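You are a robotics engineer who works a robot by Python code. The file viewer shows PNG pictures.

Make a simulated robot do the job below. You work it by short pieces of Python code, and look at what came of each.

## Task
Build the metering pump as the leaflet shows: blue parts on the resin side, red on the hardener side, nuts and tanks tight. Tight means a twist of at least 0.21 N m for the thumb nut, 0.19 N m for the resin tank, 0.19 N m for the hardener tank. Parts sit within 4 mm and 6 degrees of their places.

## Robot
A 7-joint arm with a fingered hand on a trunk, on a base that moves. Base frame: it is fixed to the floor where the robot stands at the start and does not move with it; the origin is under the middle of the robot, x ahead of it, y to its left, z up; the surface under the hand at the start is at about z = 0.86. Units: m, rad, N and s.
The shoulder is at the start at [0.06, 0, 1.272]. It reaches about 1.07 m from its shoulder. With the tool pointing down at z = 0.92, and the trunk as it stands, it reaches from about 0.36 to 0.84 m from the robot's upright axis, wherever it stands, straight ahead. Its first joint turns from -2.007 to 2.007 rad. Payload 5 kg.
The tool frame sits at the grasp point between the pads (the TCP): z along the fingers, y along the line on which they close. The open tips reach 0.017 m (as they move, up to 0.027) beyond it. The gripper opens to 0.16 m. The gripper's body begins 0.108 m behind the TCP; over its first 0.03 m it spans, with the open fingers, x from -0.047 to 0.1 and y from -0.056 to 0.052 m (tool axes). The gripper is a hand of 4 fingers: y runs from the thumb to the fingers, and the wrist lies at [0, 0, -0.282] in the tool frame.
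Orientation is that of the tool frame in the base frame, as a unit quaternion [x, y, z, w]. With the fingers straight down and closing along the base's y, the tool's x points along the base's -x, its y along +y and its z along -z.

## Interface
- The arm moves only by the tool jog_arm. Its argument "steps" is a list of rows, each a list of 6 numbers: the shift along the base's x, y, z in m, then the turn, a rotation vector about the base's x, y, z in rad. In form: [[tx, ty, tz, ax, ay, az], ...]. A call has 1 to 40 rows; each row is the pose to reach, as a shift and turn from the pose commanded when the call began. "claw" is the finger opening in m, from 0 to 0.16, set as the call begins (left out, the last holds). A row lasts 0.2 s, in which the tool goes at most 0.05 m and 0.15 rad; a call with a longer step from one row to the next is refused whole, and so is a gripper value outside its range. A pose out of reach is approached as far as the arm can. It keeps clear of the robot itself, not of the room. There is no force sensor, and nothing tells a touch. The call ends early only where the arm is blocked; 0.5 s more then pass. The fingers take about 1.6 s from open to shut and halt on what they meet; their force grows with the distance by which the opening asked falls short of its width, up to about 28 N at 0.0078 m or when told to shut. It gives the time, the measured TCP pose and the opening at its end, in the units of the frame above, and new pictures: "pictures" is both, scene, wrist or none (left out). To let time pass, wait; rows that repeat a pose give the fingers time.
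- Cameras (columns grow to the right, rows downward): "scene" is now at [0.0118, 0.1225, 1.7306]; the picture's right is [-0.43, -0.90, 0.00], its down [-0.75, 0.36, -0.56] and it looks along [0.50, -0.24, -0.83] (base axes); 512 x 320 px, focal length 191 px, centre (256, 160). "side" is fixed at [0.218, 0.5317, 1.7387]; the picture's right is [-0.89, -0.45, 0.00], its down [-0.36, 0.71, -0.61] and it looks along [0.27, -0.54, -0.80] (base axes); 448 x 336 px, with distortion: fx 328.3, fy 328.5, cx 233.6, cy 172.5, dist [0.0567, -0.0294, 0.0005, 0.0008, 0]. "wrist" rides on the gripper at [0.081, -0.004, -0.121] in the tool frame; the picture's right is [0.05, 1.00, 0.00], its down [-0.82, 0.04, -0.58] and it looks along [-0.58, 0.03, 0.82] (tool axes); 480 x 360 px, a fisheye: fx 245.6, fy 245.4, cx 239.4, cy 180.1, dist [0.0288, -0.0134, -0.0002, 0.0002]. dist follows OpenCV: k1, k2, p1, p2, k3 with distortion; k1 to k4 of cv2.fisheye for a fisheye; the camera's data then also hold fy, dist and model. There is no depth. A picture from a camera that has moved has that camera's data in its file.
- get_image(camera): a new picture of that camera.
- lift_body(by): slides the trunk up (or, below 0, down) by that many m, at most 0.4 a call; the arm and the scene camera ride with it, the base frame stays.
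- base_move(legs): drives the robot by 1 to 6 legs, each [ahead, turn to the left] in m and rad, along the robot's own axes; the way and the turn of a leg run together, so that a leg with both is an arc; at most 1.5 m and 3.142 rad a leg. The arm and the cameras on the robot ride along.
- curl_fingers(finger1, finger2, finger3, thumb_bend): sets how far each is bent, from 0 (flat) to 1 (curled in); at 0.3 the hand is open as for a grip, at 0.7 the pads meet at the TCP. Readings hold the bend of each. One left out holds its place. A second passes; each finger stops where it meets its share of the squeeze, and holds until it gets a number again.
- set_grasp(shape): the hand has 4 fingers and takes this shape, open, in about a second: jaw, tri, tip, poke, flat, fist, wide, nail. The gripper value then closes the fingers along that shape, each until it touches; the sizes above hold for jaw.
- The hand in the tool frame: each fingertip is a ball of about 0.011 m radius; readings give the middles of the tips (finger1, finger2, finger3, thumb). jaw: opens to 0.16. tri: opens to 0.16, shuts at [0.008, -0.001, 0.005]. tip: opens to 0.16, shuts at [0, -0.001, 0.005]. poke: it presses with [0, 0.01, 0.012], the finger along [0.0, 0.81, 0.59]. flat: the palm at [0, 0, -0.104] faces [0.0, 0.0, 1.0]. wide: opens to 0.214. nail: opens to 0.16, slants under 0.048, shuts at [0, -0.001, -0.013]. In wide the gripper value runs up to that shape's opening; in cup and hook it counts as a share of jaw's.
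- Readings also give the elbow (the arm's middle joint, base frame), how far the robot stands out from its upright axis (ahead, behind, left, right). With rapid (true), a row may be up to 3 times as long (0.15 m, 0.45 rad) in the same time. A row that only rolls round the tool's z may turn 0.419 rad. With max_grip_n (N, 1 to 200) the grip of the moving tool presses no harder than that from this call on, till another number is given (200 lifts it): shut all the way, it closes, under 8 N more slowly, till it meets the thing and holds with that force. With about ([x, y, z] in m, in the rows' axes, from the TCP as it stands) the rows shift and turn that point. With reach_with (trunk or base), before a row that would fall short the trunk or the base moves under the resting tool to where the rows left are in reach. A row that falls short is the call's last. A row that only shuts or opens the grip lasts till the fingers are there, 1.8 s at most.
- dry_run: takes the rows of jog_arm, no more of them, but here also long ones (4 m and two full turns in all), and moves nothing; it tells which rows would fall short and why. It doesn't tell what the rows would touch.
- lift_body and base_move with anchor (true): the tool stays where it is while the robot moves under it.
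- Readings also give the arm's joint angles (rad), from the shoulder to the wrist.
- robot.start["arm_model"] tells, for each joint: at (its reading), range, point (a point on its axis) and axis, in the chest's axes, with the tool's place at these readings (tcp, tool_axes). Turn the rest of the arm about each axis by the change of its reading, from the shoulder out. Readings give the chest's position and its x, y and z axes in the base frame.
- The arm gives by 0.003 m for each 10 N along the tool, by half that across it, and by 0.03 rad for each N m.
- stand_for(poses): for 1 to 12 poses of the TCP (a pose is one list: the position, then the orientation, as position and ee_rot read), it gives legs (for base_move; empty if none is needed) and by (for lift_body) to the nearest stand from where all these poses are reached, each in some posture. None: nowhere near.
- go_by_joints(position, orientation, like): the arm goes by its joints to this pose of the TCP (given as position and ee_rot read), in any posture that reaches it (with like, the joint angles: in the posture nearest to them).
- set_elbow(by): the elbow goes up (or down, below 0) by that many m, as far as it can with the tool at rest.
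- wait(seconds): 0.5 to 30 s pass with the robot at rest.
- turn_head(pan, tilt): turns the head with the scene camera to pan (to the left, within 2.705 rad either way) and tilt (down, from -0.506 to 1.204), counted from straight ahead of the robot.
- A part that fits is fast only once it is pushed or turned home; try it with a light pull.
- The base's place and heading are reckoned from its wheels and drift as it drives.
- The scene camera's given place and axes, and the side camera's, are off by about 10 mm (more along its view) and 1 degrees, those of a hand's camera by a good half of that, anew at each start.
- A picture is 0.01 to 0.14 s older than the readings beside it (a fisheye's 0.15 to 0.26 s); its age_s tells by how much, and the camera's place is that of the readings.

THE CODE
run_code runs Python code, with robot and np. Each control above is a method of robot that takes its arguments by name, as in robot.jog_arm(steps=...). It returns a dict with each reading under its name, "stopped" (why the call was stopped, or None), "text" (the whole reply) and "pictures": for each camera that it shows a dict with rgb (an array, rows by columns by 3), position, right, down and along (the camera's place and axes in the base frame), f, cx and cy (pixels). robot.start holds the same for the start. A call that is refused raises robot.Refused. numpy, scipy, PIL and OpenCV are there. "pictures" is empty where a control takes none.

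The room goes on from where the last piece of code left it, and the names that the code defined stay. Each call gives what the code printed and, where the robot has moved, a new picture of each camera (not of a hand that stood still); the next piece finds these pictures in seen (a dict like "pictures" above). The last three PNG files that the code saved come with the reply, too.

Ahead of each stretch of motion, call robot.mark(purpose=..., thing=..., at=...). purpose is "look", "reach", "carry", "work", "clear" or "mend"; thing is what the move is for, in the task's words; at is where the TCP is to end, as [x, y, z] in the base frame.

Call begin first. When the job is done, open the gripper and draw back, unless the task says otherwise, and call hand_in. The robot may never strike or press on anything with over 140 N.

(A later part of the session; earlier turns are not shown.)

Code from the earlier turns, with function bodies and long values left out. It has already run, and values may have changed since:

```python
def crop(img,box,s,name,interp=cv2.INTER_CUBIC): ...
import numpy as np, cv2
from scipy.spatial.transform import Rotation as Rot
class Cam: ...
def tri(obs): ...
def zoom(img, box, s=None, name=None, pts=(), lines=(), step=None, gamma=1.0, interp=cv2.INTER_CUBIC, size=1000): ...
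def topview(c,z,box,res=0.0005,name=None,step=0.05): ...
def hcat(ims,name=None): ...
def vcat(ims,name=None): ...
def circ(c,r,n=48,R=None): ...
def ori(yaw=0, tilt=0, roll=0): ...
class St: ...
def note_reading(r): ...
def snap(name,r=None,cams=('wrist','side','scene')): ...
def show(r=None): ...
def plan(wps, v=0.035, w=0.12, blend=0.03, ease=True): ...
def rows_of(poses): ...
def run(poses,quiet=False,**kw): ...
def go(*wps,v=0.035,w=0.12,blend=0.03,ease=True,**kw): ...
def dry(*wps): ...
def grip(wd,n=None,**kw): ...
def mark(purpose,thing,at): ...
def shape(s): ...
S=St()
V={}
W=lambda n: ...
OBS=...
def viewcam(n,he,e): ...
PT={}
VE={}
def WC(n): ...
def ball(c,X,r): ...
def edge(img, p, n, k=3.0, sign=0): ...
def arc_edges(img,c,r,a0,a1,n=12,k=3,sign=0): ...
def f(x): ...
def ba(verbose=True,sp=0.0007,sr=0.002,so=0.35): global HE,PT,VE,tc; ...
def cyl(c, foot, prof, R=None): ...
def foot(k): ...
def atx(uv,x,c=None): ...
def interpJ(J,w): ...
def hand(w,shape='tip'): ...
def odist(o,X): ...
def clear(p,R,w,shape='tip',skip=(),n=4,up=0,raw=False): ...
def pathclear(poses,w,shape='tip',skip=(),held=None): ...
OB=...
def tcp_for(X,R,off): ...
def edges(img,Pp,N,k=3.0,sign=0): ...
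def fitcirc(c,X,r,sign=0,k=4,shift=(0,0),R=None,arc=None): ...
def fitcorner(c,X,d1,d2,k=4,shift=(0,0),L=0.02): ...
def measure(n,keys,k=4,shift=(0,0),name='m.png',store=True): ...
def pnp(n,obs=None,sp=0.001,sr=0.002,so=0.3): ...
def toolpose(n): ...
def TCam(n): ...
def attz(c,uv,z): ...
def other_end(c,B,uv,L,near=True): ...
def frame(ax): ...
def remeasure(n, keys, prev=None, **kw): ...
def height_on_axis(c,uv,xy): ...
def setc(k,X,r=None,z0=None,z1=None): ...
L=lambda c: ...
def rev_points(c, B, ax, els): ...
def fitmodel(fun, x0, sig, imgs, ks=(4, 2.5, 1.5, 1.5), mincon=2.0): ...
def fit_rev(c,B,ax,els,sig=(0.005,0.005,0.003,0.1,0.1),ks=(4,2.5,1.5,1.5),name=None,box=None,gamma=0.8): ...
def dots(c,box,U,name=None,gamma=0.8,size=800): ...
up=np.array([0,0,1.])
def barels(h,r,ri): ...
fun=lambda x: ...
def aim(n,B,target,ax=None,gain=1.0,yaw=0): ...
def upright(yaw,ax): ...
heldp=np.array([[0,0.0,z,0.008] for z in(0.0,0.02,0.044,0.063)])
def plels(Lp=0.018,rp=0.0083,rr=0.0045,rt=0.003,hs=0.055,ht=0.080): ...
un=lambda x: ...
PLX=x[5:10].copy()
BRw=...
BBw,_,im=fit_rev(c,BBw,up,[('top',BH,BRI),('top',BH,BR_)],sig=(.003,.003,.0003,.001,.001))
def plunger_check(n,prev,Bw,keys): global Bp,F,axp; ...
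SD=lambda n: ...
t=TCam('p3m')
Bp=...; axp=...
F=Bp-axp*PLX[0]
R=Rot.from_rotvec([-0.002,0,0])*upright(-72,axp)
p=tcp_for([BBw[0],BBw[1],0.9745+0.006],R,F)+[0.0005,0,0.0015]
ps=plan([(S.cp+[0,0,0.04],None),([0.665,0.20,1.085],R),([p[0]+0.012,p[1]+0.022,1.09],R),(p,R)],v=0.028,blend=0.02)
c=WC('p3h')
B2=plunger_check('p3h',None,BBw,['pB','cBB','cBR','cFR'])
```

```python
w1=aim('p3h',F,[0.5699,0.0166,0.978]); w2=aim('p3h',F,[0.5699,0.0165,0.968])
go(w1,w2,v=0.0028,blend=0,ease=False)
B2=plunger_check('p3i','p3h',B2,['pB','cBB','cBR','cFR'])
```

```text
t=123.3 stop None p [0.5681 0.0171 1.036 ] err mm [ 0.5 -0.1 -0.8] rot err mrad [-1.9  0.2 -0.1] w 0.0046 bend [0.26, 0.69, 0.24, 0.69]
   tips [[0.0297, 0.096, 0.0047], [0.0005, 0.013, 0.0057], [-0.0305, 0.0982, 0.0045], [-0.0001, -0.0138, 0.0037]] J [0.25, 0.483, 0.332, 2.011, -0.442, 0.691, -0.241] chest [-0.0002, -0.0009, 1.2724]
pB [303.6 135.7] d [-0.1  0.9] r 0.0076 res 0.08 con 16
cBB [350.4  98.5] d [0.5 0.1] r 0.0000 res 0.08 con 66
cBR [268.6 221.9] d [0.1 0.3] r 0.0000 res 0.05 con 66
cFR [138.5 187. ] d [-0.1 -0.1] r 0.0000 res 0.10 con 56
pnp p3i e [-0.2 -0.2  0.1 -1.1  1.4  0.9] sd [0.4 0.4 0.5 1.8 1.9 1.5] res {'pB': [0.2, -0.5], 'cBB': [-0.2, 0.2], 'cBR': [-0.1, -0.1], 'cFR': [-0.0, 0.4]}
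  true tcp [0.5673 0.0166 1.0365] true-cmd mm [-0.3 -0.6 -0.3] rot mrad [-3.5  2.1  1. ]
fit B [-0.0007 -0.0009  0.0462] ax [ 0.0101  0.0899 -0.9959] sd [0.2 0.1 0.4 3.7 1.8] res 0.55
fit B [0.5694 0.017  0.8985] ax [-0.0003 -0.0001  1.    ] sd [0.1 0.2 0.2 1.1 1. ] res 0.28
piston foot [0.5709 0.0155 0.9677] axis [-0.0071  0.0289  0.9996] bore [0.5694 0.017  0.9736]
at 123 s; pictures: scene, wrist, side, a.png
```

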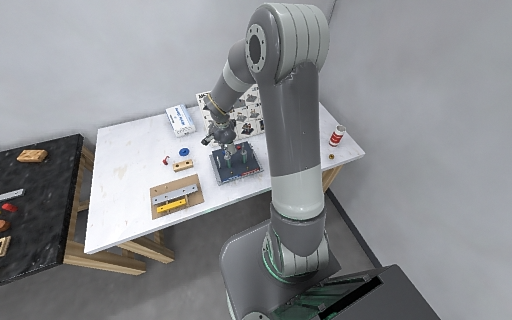

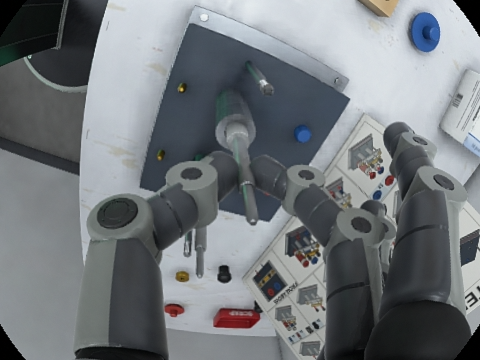

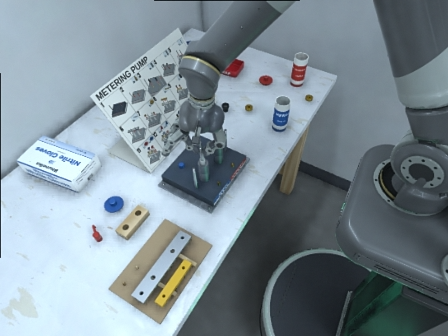

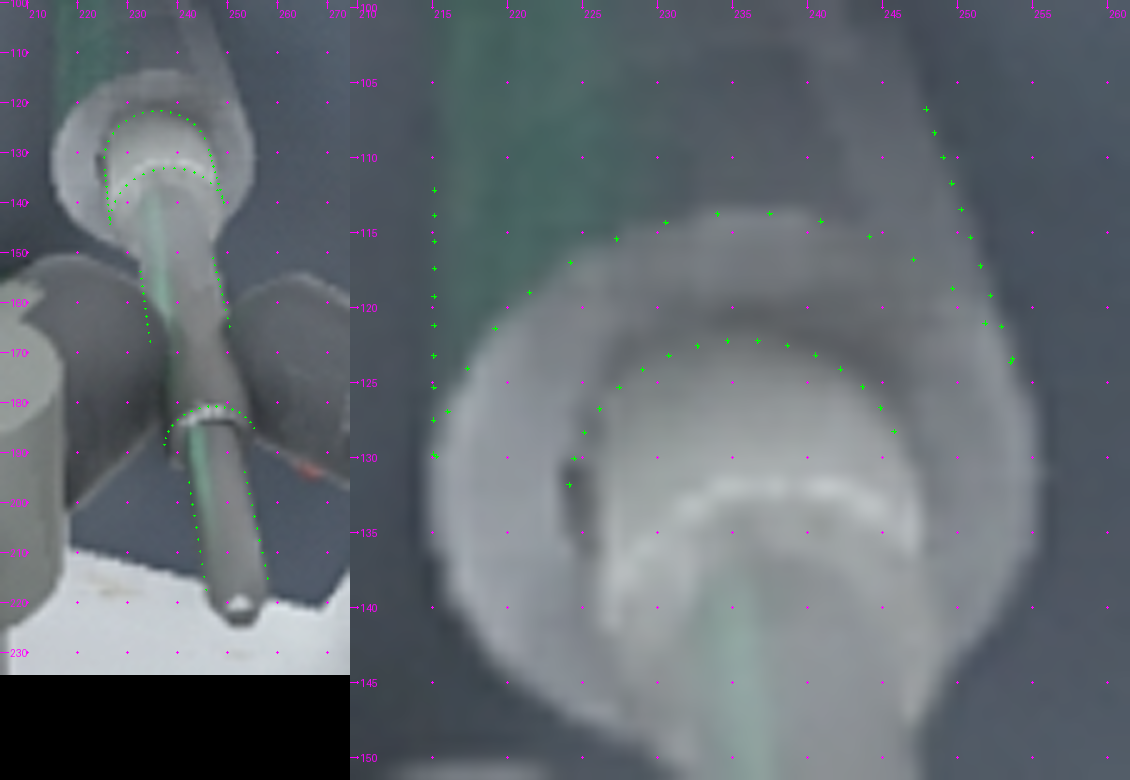

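```python
go((S.cp+[-0.0007,0,-0.007],None),(S.cp+[-0.0007,0,-0.0215],None),v=0.005,blend=0.002,ease=False)
snap('p3k')
mark('clear','plunger',S.cp)
grip(0.024)
snap('p3r'); remeasure('p3r',['pB','cBB','cFR','cBR','sB'],'p3i',name='b.png')
hcat([zoom(WC('p3k'),(180,100,275,310),5,gamma=0.7),zoom(WC('p3r'),(180,100,275,310),5,gamma=0.7)],'a.png')
```

```text
t=124.5 stop None p [0.5685 0.019  1.0147] err mm [ 1.6  1.8 -0.6] rot err mrad [-1.9  0.2 -0.1] w 0.0046 bend [0.26, 0.69, 0.24, 0.69]
   tips [[0.0297, 0.096, 0.0047], [0.0005, 0.013, 0.0057], [-0.0305, 0.0982, 0.0045], [-0.0001, -0.0138, 0.0037]] J [0.232, 0.522, 0.312, 2.018, -0.449, 0.639, -0.206] chest [-0.0003, -0.0009, 1.2724]
t=126.0 stop None p [0.5683 0.0187 1.0146] err mm [ 1.4  1.5 -0.7] rot err mrad [-1.9  0.2 -0.1] w 0.0219 bend [0.01, 0.64, 0.02, 0.65]
   tips [[0.0293, 0.1244, -0.0152], [0.0001, 0.0225, 0.0071], [-0.0304, 0.124, -0.0147], [0.0002, -0.0243, 0.0048]] J [0.232, 0.522, 0.312, 2.019, -0.449, 0.637, -0.206] chest [-0.0004, -0.0009, 1.2724]
pB [310.7 145.2] d [-0.5  1.1] r 0.0078 res 0.09 con 17
cBB [360.2 105.6] d [-0.2  0.4] r 0.0000 res 0.05 con 74
cFR [135.7 195.1] d [ 0.1 -2.4] r 0.0000 res 0.36 con 30
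cBR [271.8 232.9] d [-0.1  0.6] r 0.0000 res 0.02 con 72
sB [275.2 101.5] d [-2.4  0.3] r 0.0035 res 0.22 con 17
pnp p3r e [ 0.8  0.5  0.7 -1.8  7.9  1.1] sd [0.2 0.2 0.5 1.6 1.9 1.4] res {'pB': [-0.0, -0.7], 'cBB': [-0.1, 0.2], 'cFR': [-0.1, 2.1], 'cBR': [-0.2, -0.3], 'sB': [0.2, -0.0]}
  true tcp [0.567  0.0167 1.0156] true-cmd mm [ 0.1 -0.5  0.4] rot mrad [-4.8  9.4  2.6]
at 126 s; pictures: scene, wrist, side, b.png, a.png
```

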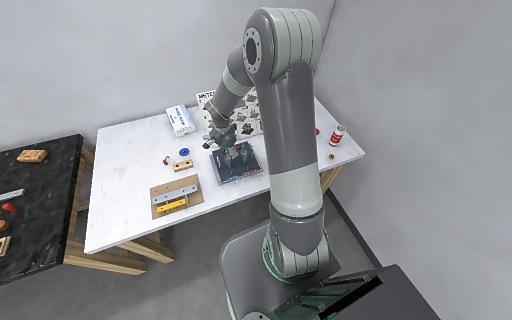

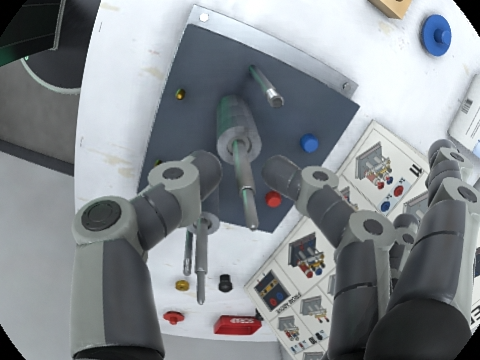

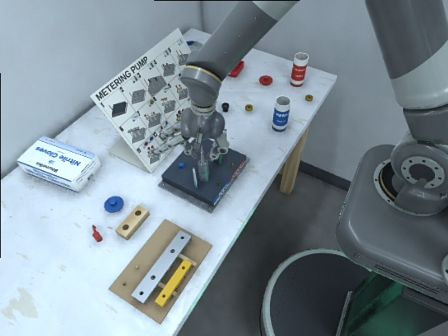

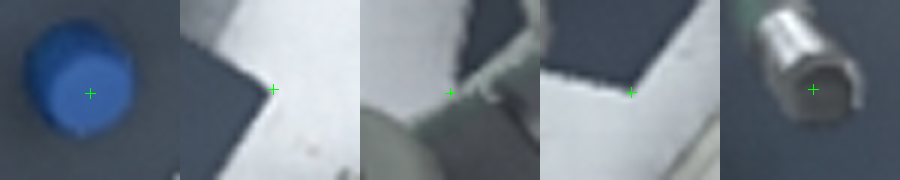

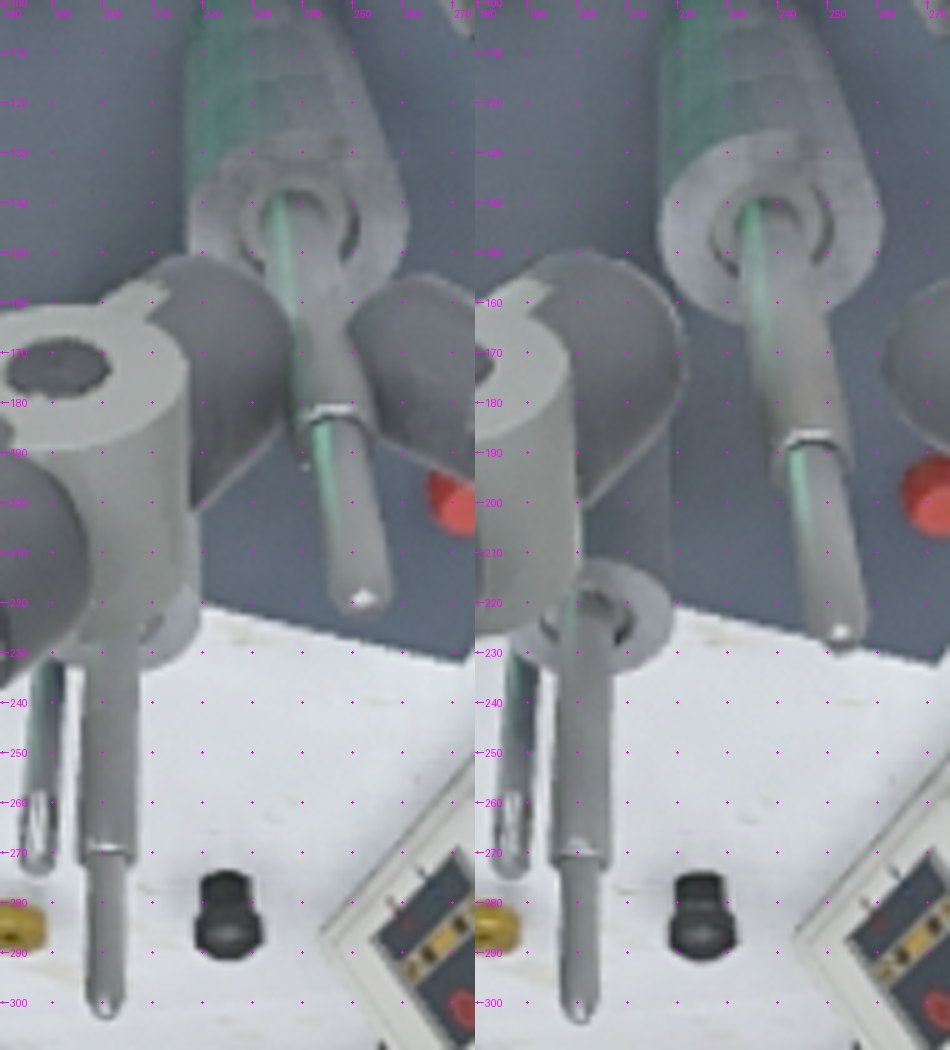

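```python
OBS['p3r'].pop('cFR'); OBS['p3r']['sB']=(276.7,102.0); OBS['p3r']['sR']=(186.7,272.5); pnp('p3r')
zoom(WC('s2g'),(0,20,130,230),5,'a.png')
zoom(WC('s1g'),(0,0,160,190),6,'b.png')
vcat([topview(WC('v1'),0.8844,(0.44,0.62,0.18,0.44),0.0003,step=0.02),topview(WC('s2g'),0.8844,(0.44,0.56,0.18,0.44),0.0003,step=0.02)],'c.png')
```

```text
pnp p3r e [-0.2  0.5  0.6  0.2  2.9  0.6] sd [0.2 0.2 0.4 1.4 1.6 1.1] res {'pB': [0.1, -0.6], 'cBB': [-0.2, 0.2], 'cBR': [-0.0, -0.3], 'sB': [0.1, 0.1], 'sR': [-0.1, 0.5]}
  true tcp [0.566  0.0166 1.0155] true-cmd mm [-0.9 -0.6  0.2] rot mrad [-2.8  4.4  2.2]
at 126 s; pictures: a.png, b.png, c.png
```

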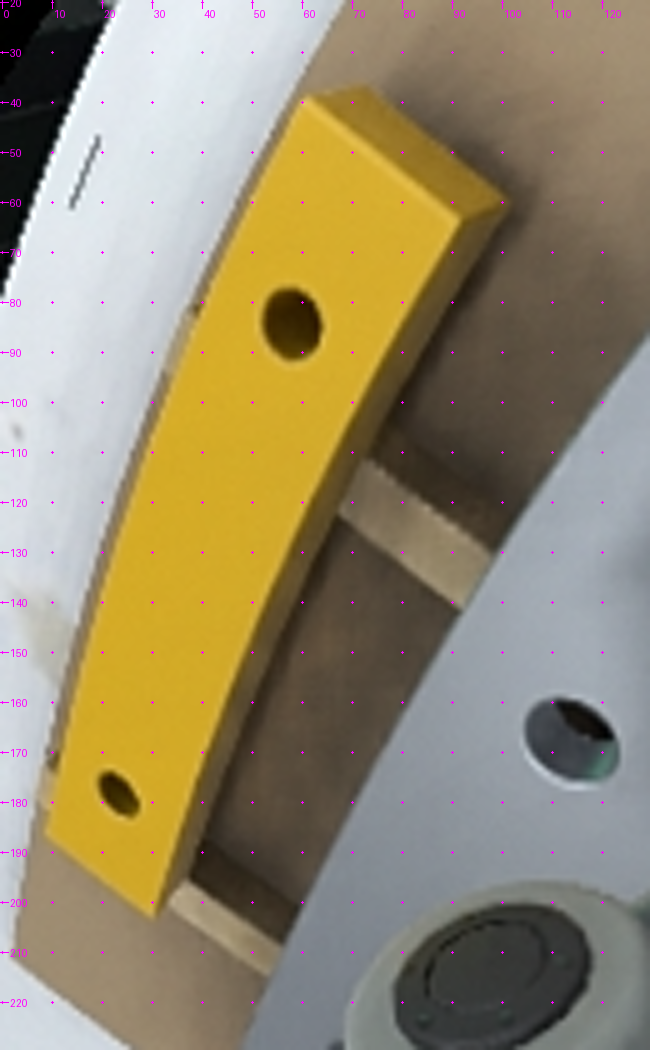

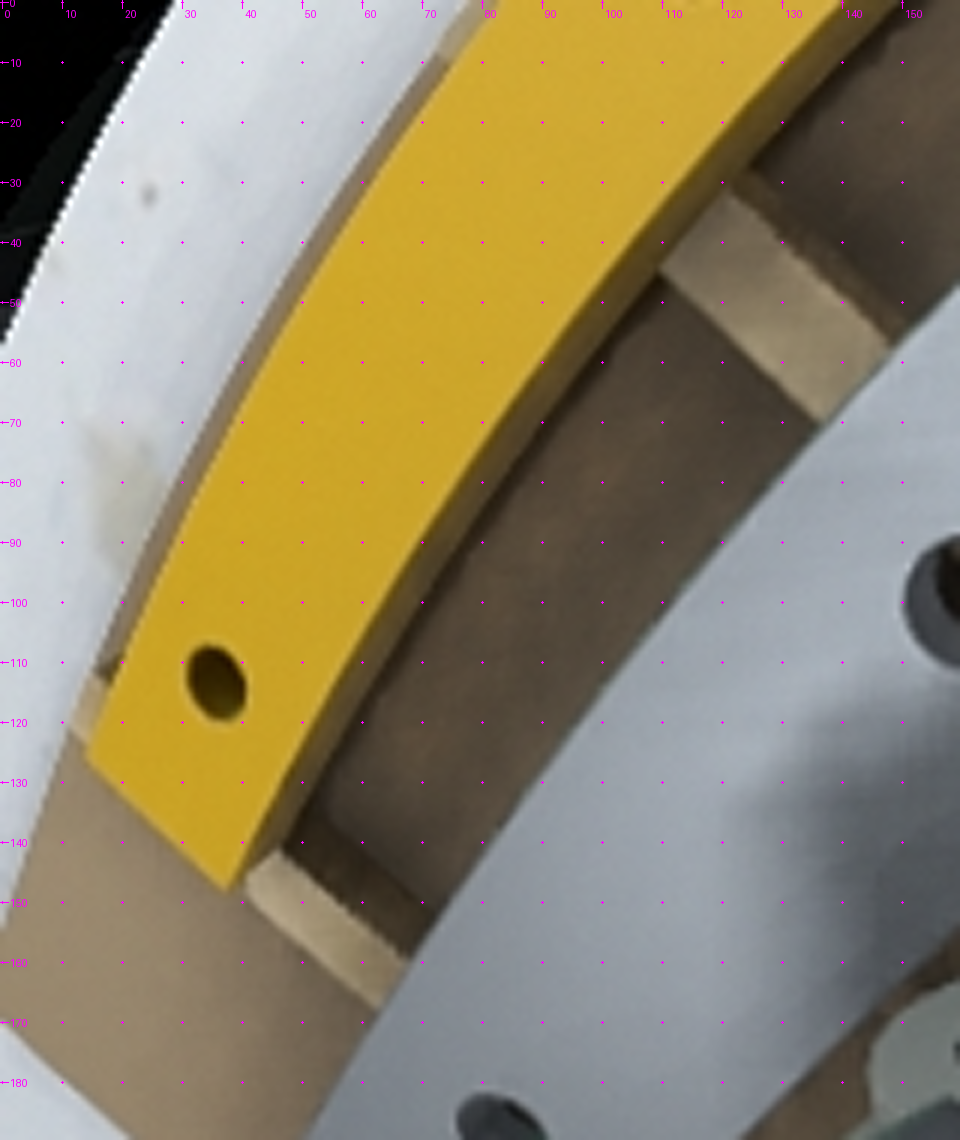

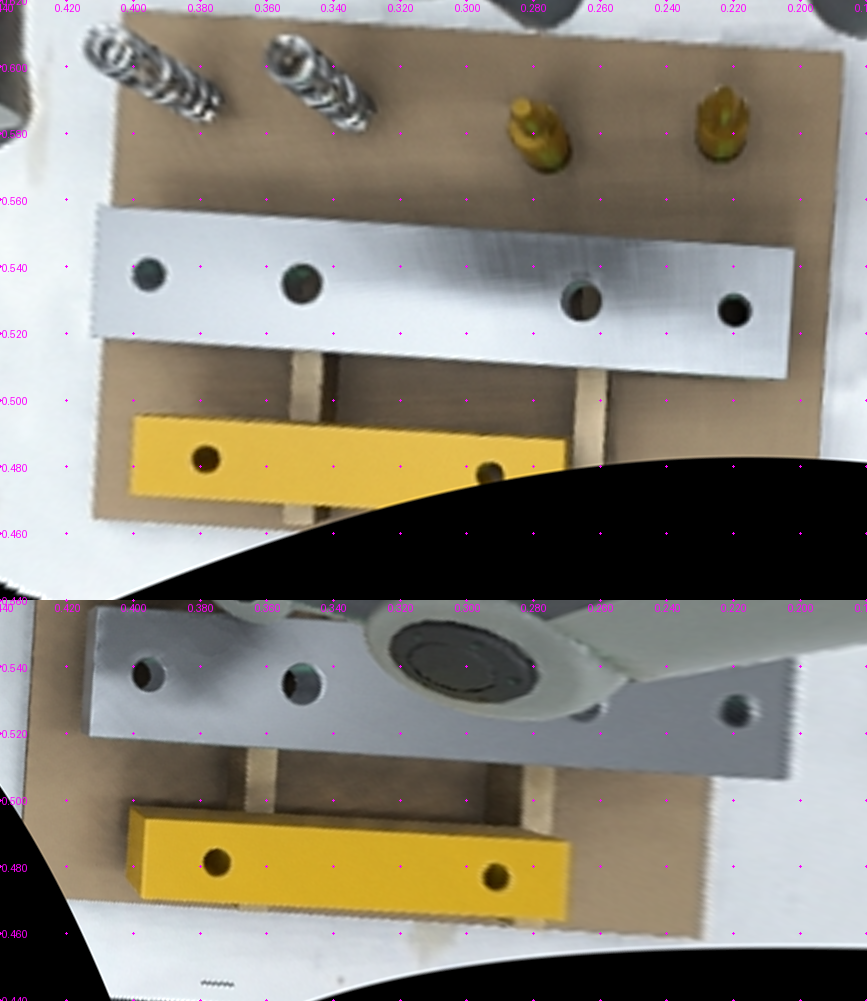

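```python
Y1=tri([(WC('s2g'),(23.2,178.3)),(WC('s1g'),(35.7,113.5)),(WC('l2'),(461.4,54.3))]); Y2=tri([(WC('s2g'),(57.9,84.3)),(WC('v1'),(416.0,33.3))]); print(Y1,Y2)
c=WC('s2g')
yc=c.atz([(60.3,38.4),(91.3,63.3),(30.4,203.2),(8.4,186.3)],Y1[0][2]); print(yc)
print('yoke bottom',height_on_axis(c,(101.2,59.8),yc[1]),height_on_axis(c,(72.8,36.4),yc[0]))
print('batten',tri([(WC('s2g'),(55,208.3)),(WC('s1g'),(67.3,160))]))
hcat([zoom(c,(135,50,220,125),8,lines=[c.proj([PT['bc3']-up*h,PT['bc4']-up*h]) for h in(0.010,0.012)]),zoom(WC('l2'),(395,45,430,95),10,lines=[WC('l2').proj([PT['bc1']-up*h,PT['bc2']-up*h]) for h in(0.010,0.012)])],'a.png')
BC=(PT['b1']+PT['b4'])/2; BYAW=-np.degrees(np.arctan2(*(PT['b4']-PT['b1'])[:2])); print(BC,BYAW)
by=Rot.from_euler('z',BYAW,degrees=True).apply([0,1,0]); bx=Rot.from_euler('z',BYAW,degrees=True).apply([1,0,0])
YC=(Y1[0]+Y2[0])/2
OB['yoke']=('b',YC[0],YC[1],0.012,0.064,-3.4,0.874,YC[2]); OB['bridge']=('b',BC[0],BC[1],0.0196,0.105,BYAW,0.874,0.8844)
for nm,s_ in(('bat1',-0.0365),('bat2',0.0475)):
    X=BC+by*s_-bx*0.03; OB[nm]=('b',X[0],X[1],0.048,0.005,BYAW,0.86,0.8744)
setc('plB',BBw,0.005,0.96,1.027); setc('plBt',BBw,0.004,0.96,1.055); setc('plRt',BRw,0.004,0.96,1.055)
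for s_ in(-0.05,-0.054,-0.058):
    R=ori(BYAW-90,0,-2.3); p=tcp_for(BC+by*s_-up*0.0045,R,[0,0,0.0045]); print(s_,p,clear(p,R,0.055,'jaw',n=6))
ims=[topview(WC(n),0.8744,(0.45,0.57,0.24,0.38),0.0003,step=0.02) for n in('v1','s2g')]; hcat(ims,'b.png')
```

```text
(array([0.4776, 0.2928, 0.8856]), [[0.0, 0.3], [0.0, -0.2], [-0.0, -0.1]]) (array([0.4825, 0.3766, 0.8867]), [[0.0, 0.0], [0.0, -0.0]])
[[0.4711 0.3983 0.8856]
 [0.4946 0.397  0.8856]
 [0.4883 0.2714 0.8856]
 [0.4645 0.2725 0.8856]]
yoke bottom (array([0.4947, 0.3969, 0.8741]), array([ 0.1009, -0.0821])) (array([0.4713, 0.3982, 0.8731]), array([ 0.145 , -0.1884]))
batten (array([0.5078, 0.2671, 0.8731]), [[0.8, 0.4], [-0.6, -0.4]])
[0.5323 0.3076 0.8844] -3.457079211306181
-0.05 [0.5291 0.2577 0.8844] bat1/th_tip -3 yoke/th_tip -3 card/th_tip 1 bridge/f3_tip 5 table/th_tip 7 bat2/f1_tip 55
-0.054 [0.5289 0.2537 0.8844] bat1/th_tip 1 yoke/th_tip 1 card/th_tip 1 bridge/f1_tip 5 table/th_tip 7 bat2/f1_tip 58
-0.058 [0.5286 0.2497 0.8844] card/th_tip 1 bat1/th_tip 4 yoke/th_tip 5 bridge/f1_tip 5 table/th_tip 7 bat2/f1_tip 62
at 126 s; pictures: a.png, b.png
```

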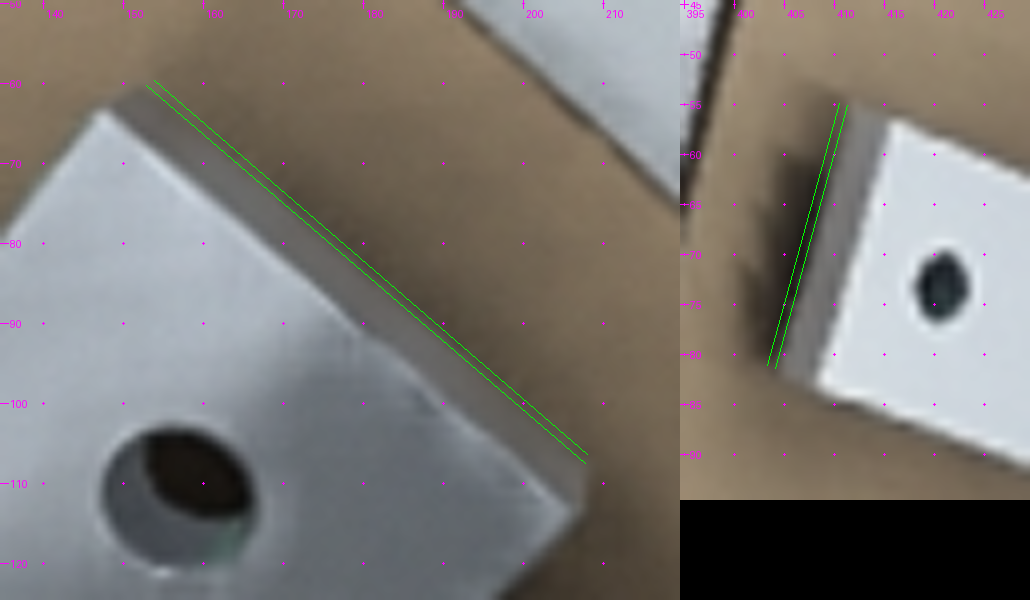

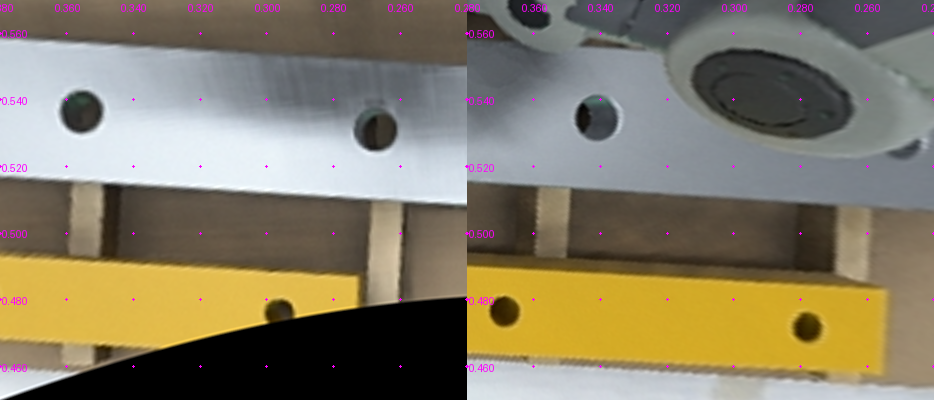

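```python
X=BC+by*(-0.045)-bx*0.03; OB['bat1']=('b',X[0],X[1],0.048,0.005,BYAW,0.86,0.8735)
OB['card']=('b',0.539,0.309,0.085,0.12,-3.6,0.8,0.8645)
GS=-0.063
Rb=ori(BYAW-90,0,-2.3); pb=tcp_for(BC+by*GS-up*0.005,Rb,[0,-0.001,0.0045]); print(clear(pb,Rb,0.056,'jaw',n=6))
mark('reach','bridge',pb)
ps=plan([(S.cp+[0,0,0.07],None),([0.56,0.07,1.09],ori(-80,0,-3))],v=0.035,blend=0.015); print(pathclear(ps,0.024))
run(ps,quiet=True)
shape('jaw')
ps=plan([(pb+[0.004,-0.03,0.14],Rb),(pb+[0,0,0.075],Rb),(pb+[0.001,0,0.032],Rb)],v=0.035,blend=0.025); print(pathclear(ps,0.1,'jaw'))
run(ps,claw=0.056,max_grip_n=200)
snap('br0'); measure('br0',['b1','b2','bc1','bc2'],name='b.png',k=5); pnp('br0')
zoom(WC('br0'),(100,0,400,280),4,'a.png',pts=[WC('br0').proj(PT[k]) for k in('b1','b2','b3','bc1','bc2')])
```

```text
card/th_tip 1 bat1/th_tip 1 table/th_tip 6 bridge/f2_tip 7 yoke/th_tip 10 bat2/f1_tip 68
plB/f2_tip@0 3 plBt/f2_tip@0 4 barB/th_tip@0 31 studB/f2_tip@0 32 plR/th_tip@0 61 of 6 rows
t=128.6 stop None p [0.5586 0.07   1.089 ] err mm [-1.4  0.  -1. ] rot err mrad [-2.   3.9 -3.2] w 0.1596 bend [0.28, 0.32, 0.29, 0.32]
   tips [[0.0301, 0.0938, 0.006], [0.0, 0.0874, 0.0068], [-0.0297, 0.0922, 0.0061], [0.0004, -0.088, 0.0062]] J [0.15, 0.4, 0.34, 1.962, -0.424, 0.885, -0.106] chest [-0.0004, -0.0009, 1.2724]
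yoke/th_tip@9 20 bat1/th_tip@9 25 card/th_tip@9 32 bridge/th_tip@9 36 table/th_tip@9 38 of 10 rows
t=131.1 stop None p [0.529  0.2456 0.9137] err mm [-1.3  0.9 -2.2] rot err mrad [-0.1  1.9 -0.5] w 0.0518 bend [0.58, 0.58, 0.58, 0.57]
   tips [[0.0306, 0.0354, 0.0059], [0.0004, 0.0351, 0.0059], [-0.0301, 0.0344, 0.0056], [0.0002, -0.0385, 0.0025]] J [-0.326, 0.784, 0.206, 1.871, -0.499, 0.567, 0.698] chest [-0.0004, -0.0008, 1.2725]
b1 [238.  185.4] d [-0.7 -0.6] r 0.0049 res 0.17 con 52
b2 [240.9 126.8] d [-0.4 -0.7] r 0.0061 res 0.12 con 51
bc1 [212.2 202.6] d [-0.2 -0.3] r 0.0000 res 0.15 con 19
bc2 [262.  203.5] d [-1.1  0.1] r 0.0000 res 0.13 con 25
pnp br0 e [ 0.4 -0.3  0.1  0.4  0.1  1. ] sd [0.1 0.4 0.5 2.  2.  1.8] res {'b1': [0.1, 0.2], 'b2': [-0.2, 0.2], 'bc1': [-0.3, -0.1], 'bc2': [0.5, -0.5]}
  true tcp [0.5275 0.2454 0.9132] true-cmd mm [-2.8  0.8 -2.8] rot mrad [ 0.6  3.1 -0.8]
at 131 s; pictures: scene, wrist, side, b.png, a.png
```

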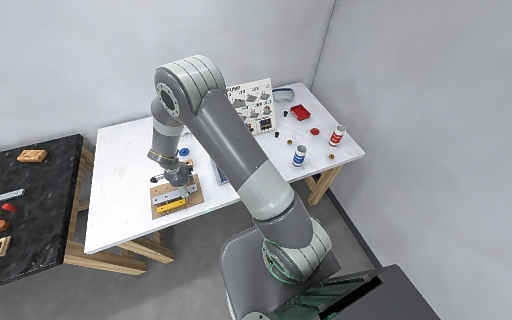

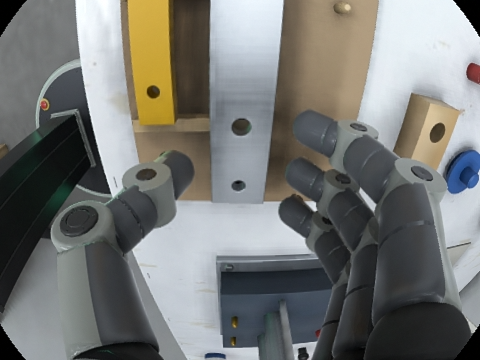

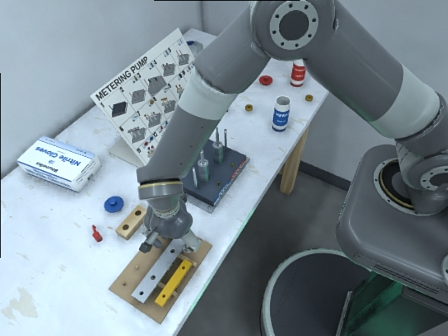

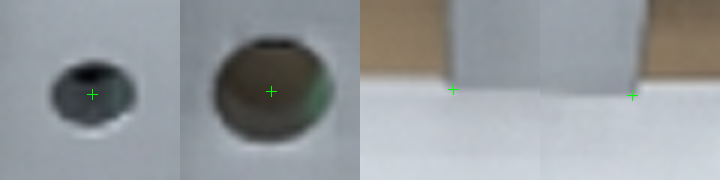

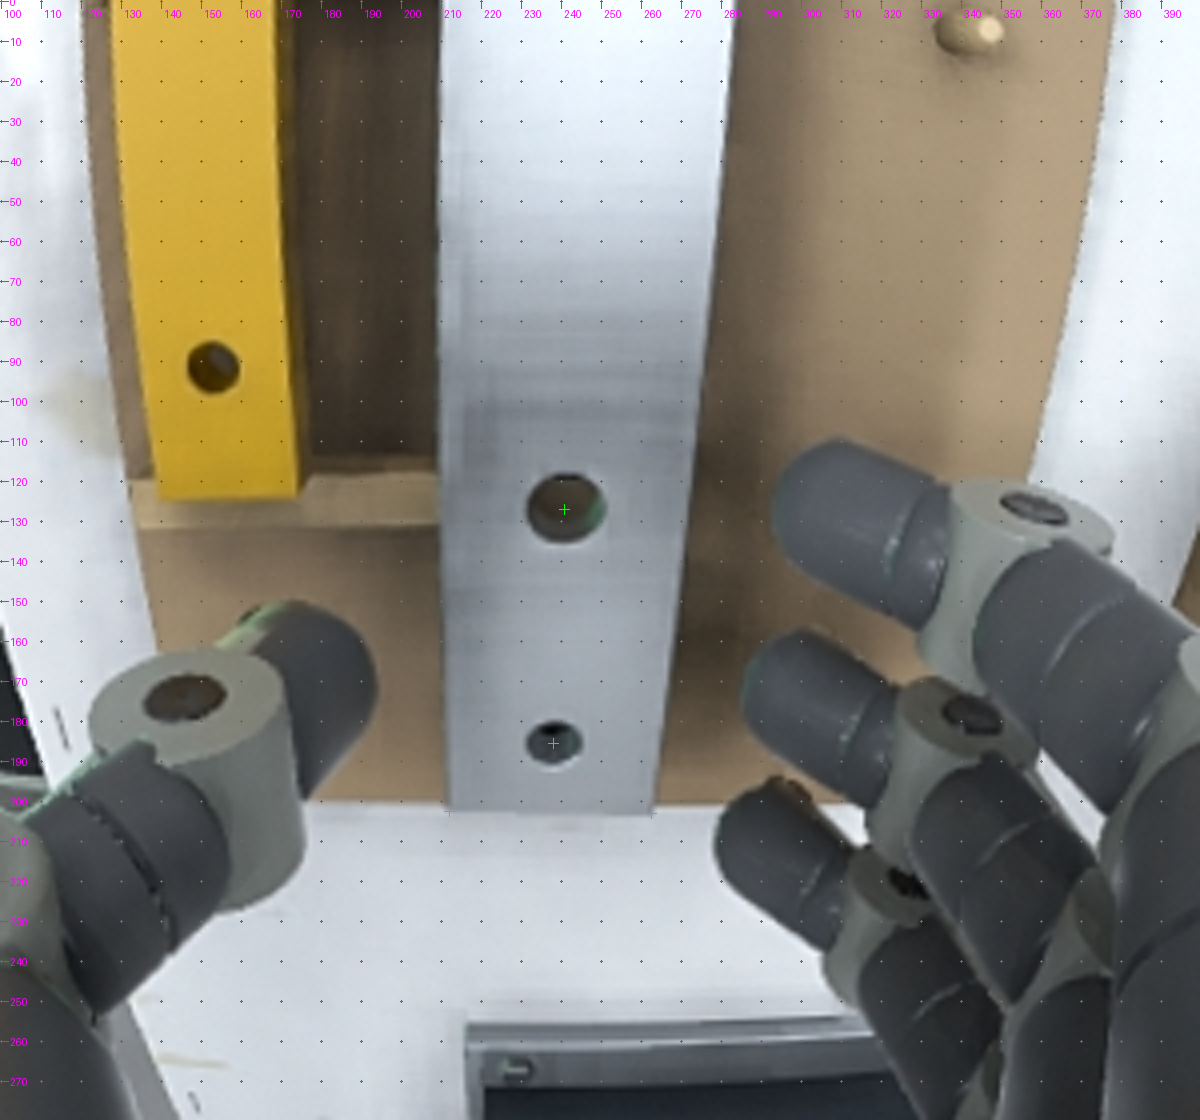

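```python
tgt=BC+by*GS; tgt[2]=0.8795
w=aim('br0',np.array([0,0,0.0045]),tgt)
go(w,v=0.008)
snap('br1'); remeasure('br1',['b1','b2','bc1','bc2'],'br0',name=None,k=5)
zoom(WC('br1'),(120,60,380,260),4,'a.png')
```

```text
t=132.7 stop None p [0.5298 0.2447 0.8863] err mm [-1.3  0.8 -0.5] rot err mrad [ 1.3  0.5 -3.3] w 0.0559 bend [0.56, 0.56, 0.56, 0.56]
   tips [[0.0304, 0.0378, 0.0059], [-0.0001, 0.0376, 0.0061], [-0.0306, 0.0377, 0.0057], [0.0004, -0.0415, 0.0038]] J [-0.34, 0.841, 0.183, 1.857, -0.499, 0.517, 0.724] chest [-0.0004, -0.0008, 1.2725]
b1 [238.9 209.7] d [3.2 1. ] r 0.0049 res 0.13 con 39
b2 [242.2 145.3] d [3.8 1.6] r 0.0061 res 0.16 con 31
bc1 [209.7 227.5] d [3.5 1.1] r 0.0000 res 0.06 con 27
bc2 [266.3 227.7] d [2.8 1. ] r 0.0000 res 0.12 con 29
pnp br1 e [-1.6  0.7 -0.   0.2  0.  -0.2] sd [0.1 0.3 0.4 2.  2.  1.7] res {'b1': [0.0, 0.2], 'b2': [-0.0, 0.0], 'bc1': [-0.3, -0.1], 'bc2': [0.2, -0.1]}
  true tcp [0.5278 0.2445 0.8859] true-cmd mm [-3.4  0.6 -0.8] rot mrad [ 1.8  3.  -0.8]
at 133 s; pictures: scene, wrist, side, a.png
```

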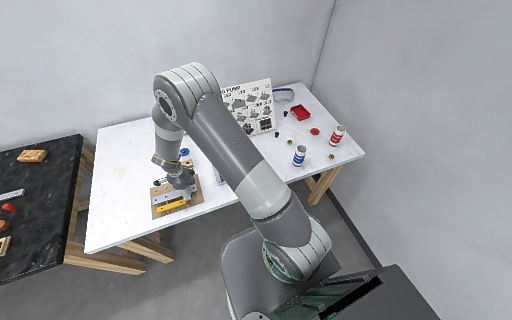

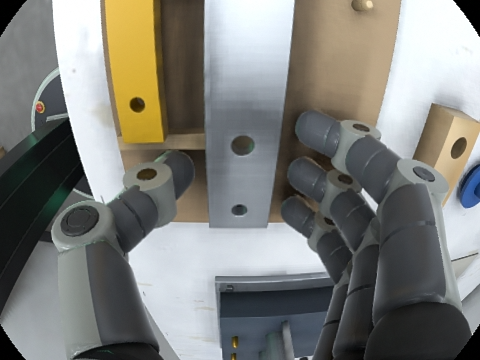

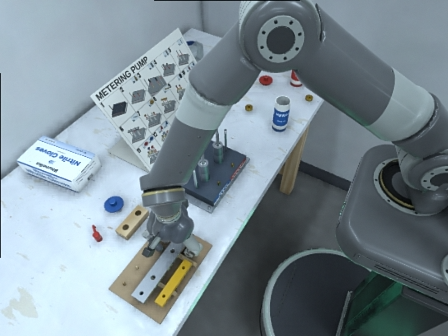

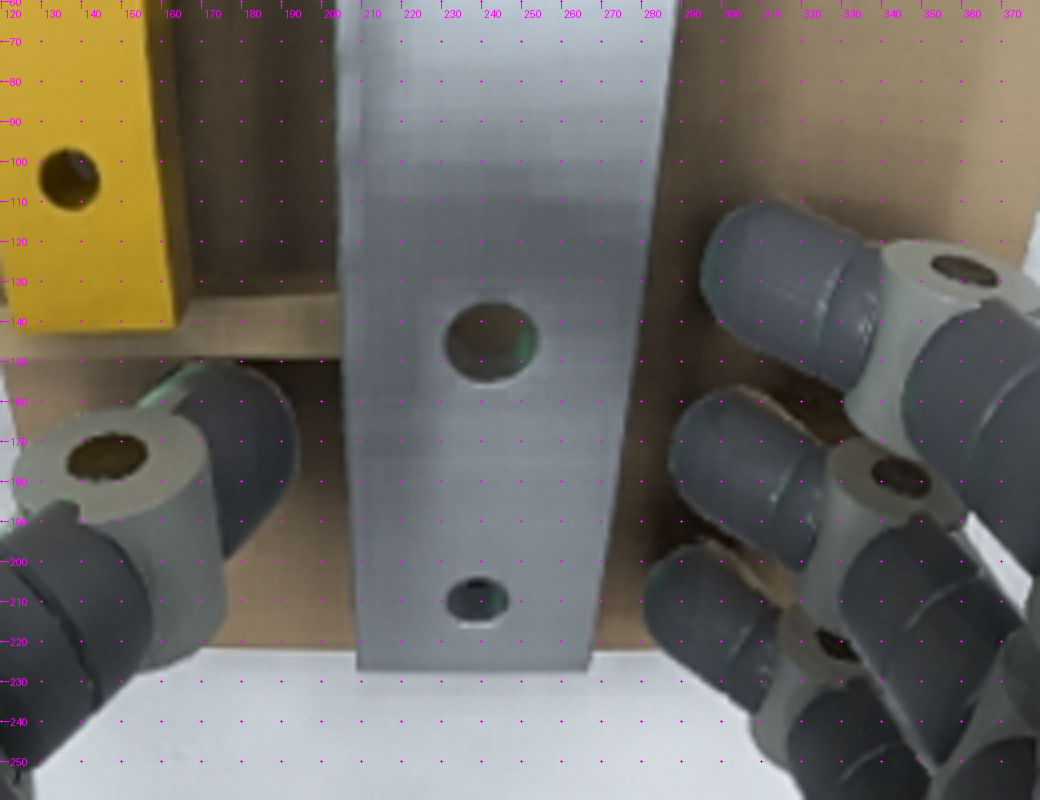

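```python
run([(S.cp+[0,0,-0.002],S.cR)],quiet=True)
grip(0.0,200)
snap('br2'); remeasure('br2',['b1','b2','bc1','bc2'],'br1',name=None,k=5)
mark('carry','bridge',[0.565,-0.088,0.985])
go((S.cp+[0,0,0.016],None),v=0.005)
snap('br3')
hcat([zoom(WC(n),(150,0,330,240),3) for n in('br2','br3')],'a.png')
zoom(SD('br3'),(105,200,225,325),7,'b.png',step=0)
```

```text
t=134.8 stop None p [0.5278 0.2439 0.8855] err mm [-3.3 -0.   0.7] rot err mrad [ 1.5  9.  -0.5] w 0.0355 bend [0.62, 0.62, 0.63, 0.6]
   tips [[0.0302, 0.0258, 0.0056], [0.0003, 0.027, 0.0052], [-0.0302, 0.0249, 0.0063], [0.0002, -0.0338, 0.0033]] J [-0.333, 0.845, 0.188, 1.854, -0.497, 0.522, 0.714] chest [-0.0008, -0.0009, 1.2725]
b1 [234.6 209.1] d [-6.9  0.4] r 0.0049 res 0.11 con 38
b2 [238.9 144.1] d [-6.5  0.7] r 0.0060 res 0.17 con 26
bc1 [204.5 227.1] d [-6.9  0.7] r 0.0000 res 0.19 con 42
bc2 [262.  227.6] d [-7.   0.7] r 0.0000 res 0.10 con 36
pnp br2 e [ 2.6  0.7 -0.3 -0.1 -0.4  4.7] sd [0.2 0.3 0.4 2.  2.  2.9] res {'b1': [0.1, 0.2], 'b2': [-1.3, -0.1], 'bc1': [0.5, -0.2], 'bc2': [0.6, 0.1]}
  true tcp [0.5303 0.2432 0.8851] true-cmd mm [-0.8 -0.7  0.3] rot mrad [2.4 7.  5.3]
t=136.5 stop None p [0.5314 0.2456 0.9006] err mm [ 0.3  1.7 -0.2] rot err mrad [-1.6  0.6 -0.5] w 0.0355 bend [0.62, 0.63, 0.63, 0.6]
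   tips [[0.0302, 0.0258, 0.0056], [0.0, 0.0252, 0.0062], [-0.0302, 0.0249, 0.0063], [0.0002, -0.0322, 0.0043]] J [-0.337, 0.812, 0.19, 1.864, -0.496, 0.539, 0.71] chest [-0.0002, -0.0006, 1.2725]
at 137 s; pictures: scene, wrist, side, a.png, b.png
```

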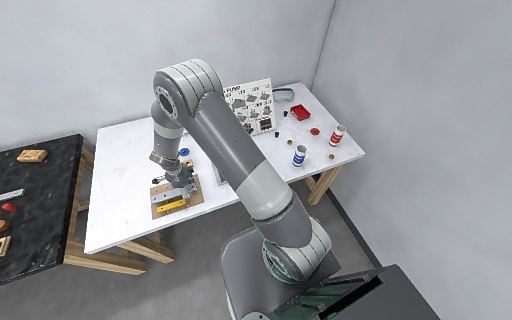

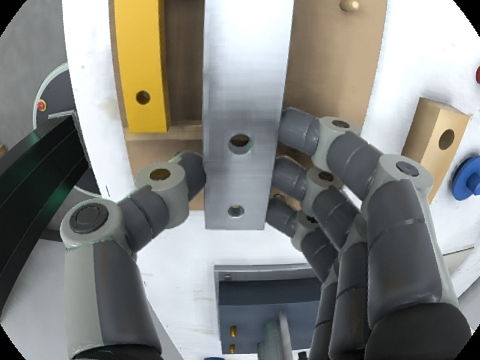

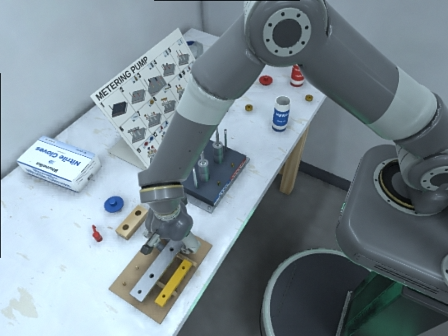

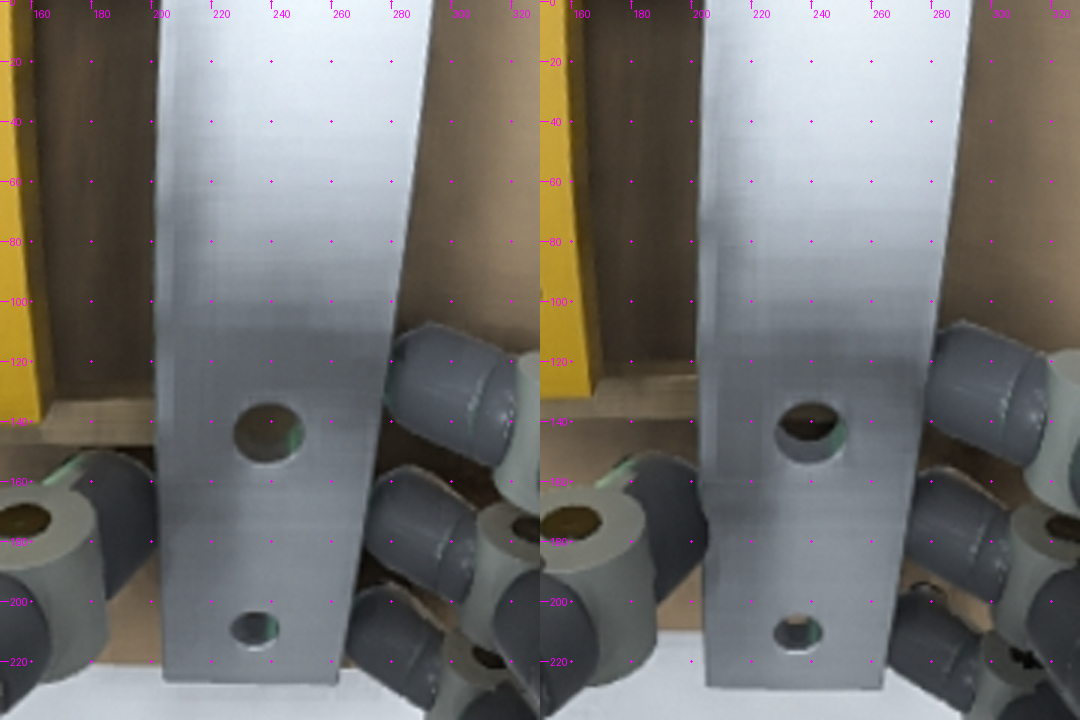

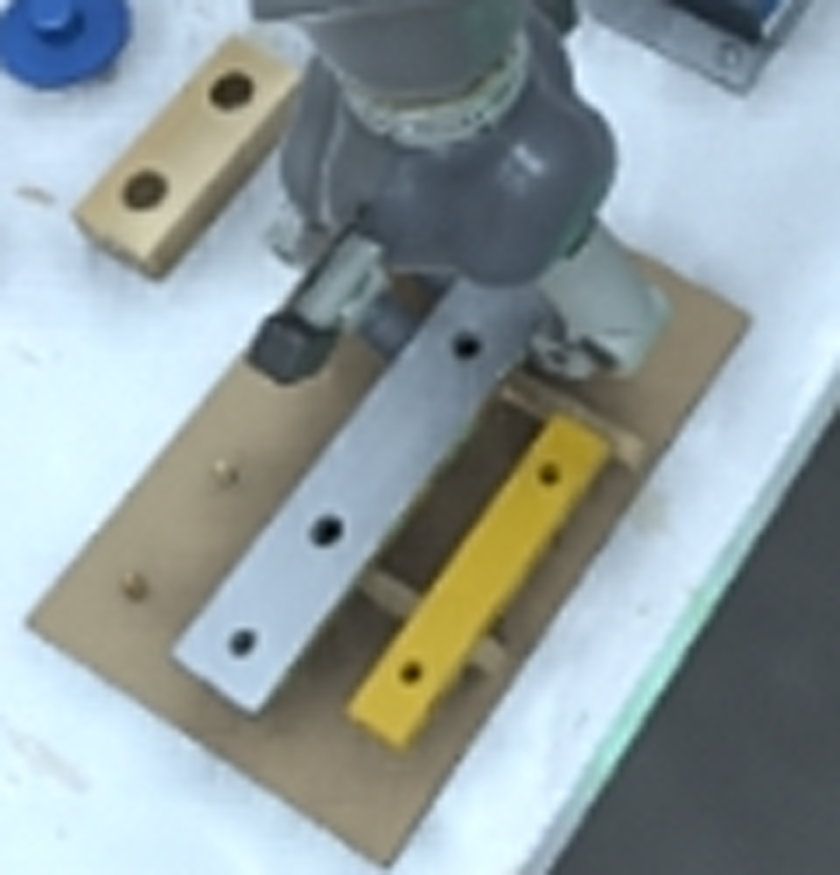

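```python
lib6=r'''
def bar_points(c,T,M,holes,segs,ends):
    # T=(origin,R): origin on the top face's middle, y along the bar; M=(half width, half length)
    o,R=T; Ps=[];Ts=[]
    for s_,r in holes:
        a=np.linspace(0,2*np.pi,20,endpoint=False); Ps.append(np.stack([r*np.cos(a),s_+r*np.sin(a),0*a],1)); Ts.append(np.stack([-np.sin(a),np.cos(a),0*a],1))
    for sg,s0,s1 in segs:
        ss=np.linspace(s0,s1,max(4,int(abs(s1-s0)/0.004))); Ps.append(np.stack([sg*M[0]+0*ss,ss,0*ss],1)); Ts.append(np.tile([0,1.,0],(len(ss),1)))
    for sg in ends:
        xx=np.linspace(-M[0]*.85,M[0]*.85,10); Ps.append(np.stack([xx,sg*M[1]+0*xx,0*xx],1)); Ts.append(np.tile([1.,0,0],(10,1)))
    Ps=o+np.vstack(Ps)@R.T; Ts=np.vstack(Ts)@R.T; U=c.proj(Ps); Tn=c.proj(Ps+Ts*1e-4)-U; Tn/=np.linalg.norm(Tn,axis=1)[:,None]
    return U,np.stack([Tn[:,1],-Tn[:,0]],1)
def fit_bar(c,T,M,holes,segs,ends,sig=(.004,.004,.004,.04,.04,.04),ks=(3,2,1.5,1.5),name=None,box=(150,0,330,240),piv=(0,0,0)):
    o,R=T; piv=np.array(piv,float)
    def mk(x):
        R2=R@Rot.from_rotvec(x[3:6]).as_matrix(); return (o+R@(x[:3]+piv)-R2@piv,R2)
    x,sd,tg,res=fitmodel(lambda x:[bar_points(c,mk(x),M,holes,segs,ends)],np.zeros(6),sig,[c.rgb],ks)
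    print('bar moved',np.round(x*1000,1),'sd',np.round(sd*1000,1),'res %.2f'%res)
    if name: dots(c,box,bar_points(c,mk(x),M,holes,segs,ends)[0],name,size=1000)
    return mk(x)
def to_tool(n,T):
    p,R=toolpose(n); Ri=R.inv().as_matrix(); return Ri@(T[0]-p),Ri@T[1]
def to_world(n,T):
    p,R=toolpose(n); Rm=R.as_matrix(); return p+Rm@T[0],Rm@T[1]
def aim_T(n,T,o,Rw):
    # commanded pose that brings the held frame T (tool) to origin o and axes Rw
    p,R=toolpose(n); Rn=Rot.from_matrix(Rw@T[1].T); pn=np.asarray(o,float)-Rn.apply(T[0])
    return V[n]['cp']+(pn-p),Rn*R.inv()*V[n]['cR']
'''
open('lib6.py','w').write(lib6); exec(lib6)
Tw0=(BC.copy(),Rot.from_euler('z',BYAW,degrees=True).as_matrix())
BHOL=[(-0.088,0.005),(-0.042,0.00615)]; BSEG=[(1,-0.025,0.028),(-1,-0.05,0.028),(-1,-0.102,-0.085)]
c=WC('br1')
def f(x): return [bar_points(c,(Tw0[0]+Tw0[1]@x[:3],Tw0[1]@Rot.from_rotvec([0,0,x[3]]).as_matrix()),x[4:6],[(-0.088,x[6]),(-0.042,x[7])],[(1,-0.1,0.028),(-1,-0.1,0.028)],[-1])]
x,sd,tg,res=fitmodel(f,[0,0,0,0,0.0197,0.105,0.005,0.00615],[.001,.001,.0003,.005,.001,.001,.001,.001],[c.rgb],(2,1.5,1.5)); print(np.round(x*1000,2),res)
BM=x[4:6].copy(); BHOL=[(-0.088,x[6]),(-0.042,x[7])]
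Tb=to_tool('br1',Tw0); Tb=(Tb[0]+[0,-0.002,0],Tb[1])
Tb2=fit_bar(TCam('br2'),Tb,BM,BHOL,BSEG,[-1],ks=(4,3,2,1.5),piv=(0,GS,0))
Tb=fit_bar(TCam('br3'),Tb2,BM,BHOL,BSEG,[-1],name='a.png',piv=(0,GS,0))
print(Tb, np.degrees((S.cR*Rot.from_matrix(Tb[1])).as_rotvec()))
```

```text
[ -0.03  -0.03  -0.04  -0.09  19.65 104.8    4.9    6.14] 0.12796248919215758
bar moved [ -0.3   0.9   0.5  -1.2  18.3 -21.9] sd [ 0.1  0.2  0.2  2.4 11.2  1.2] res 0.09
bar moved [  0.4   0.1   0.7 -30.4  -5.9  -0. ] sd [ 0.1  0.2  0.2  2.4 11.9  1.2] res 0.15
(array([0.0641, 0.    , 0.0024]), array([[-0.021 ,  0.9992,  0.0332],
       [ 0.9986,  0.0194,  0.05  ],
       [ 0.0493,  0.0342, -0.9982]])) [-1.889   0.6062 -4.6527]
at 137 s; pictures: a.png
```

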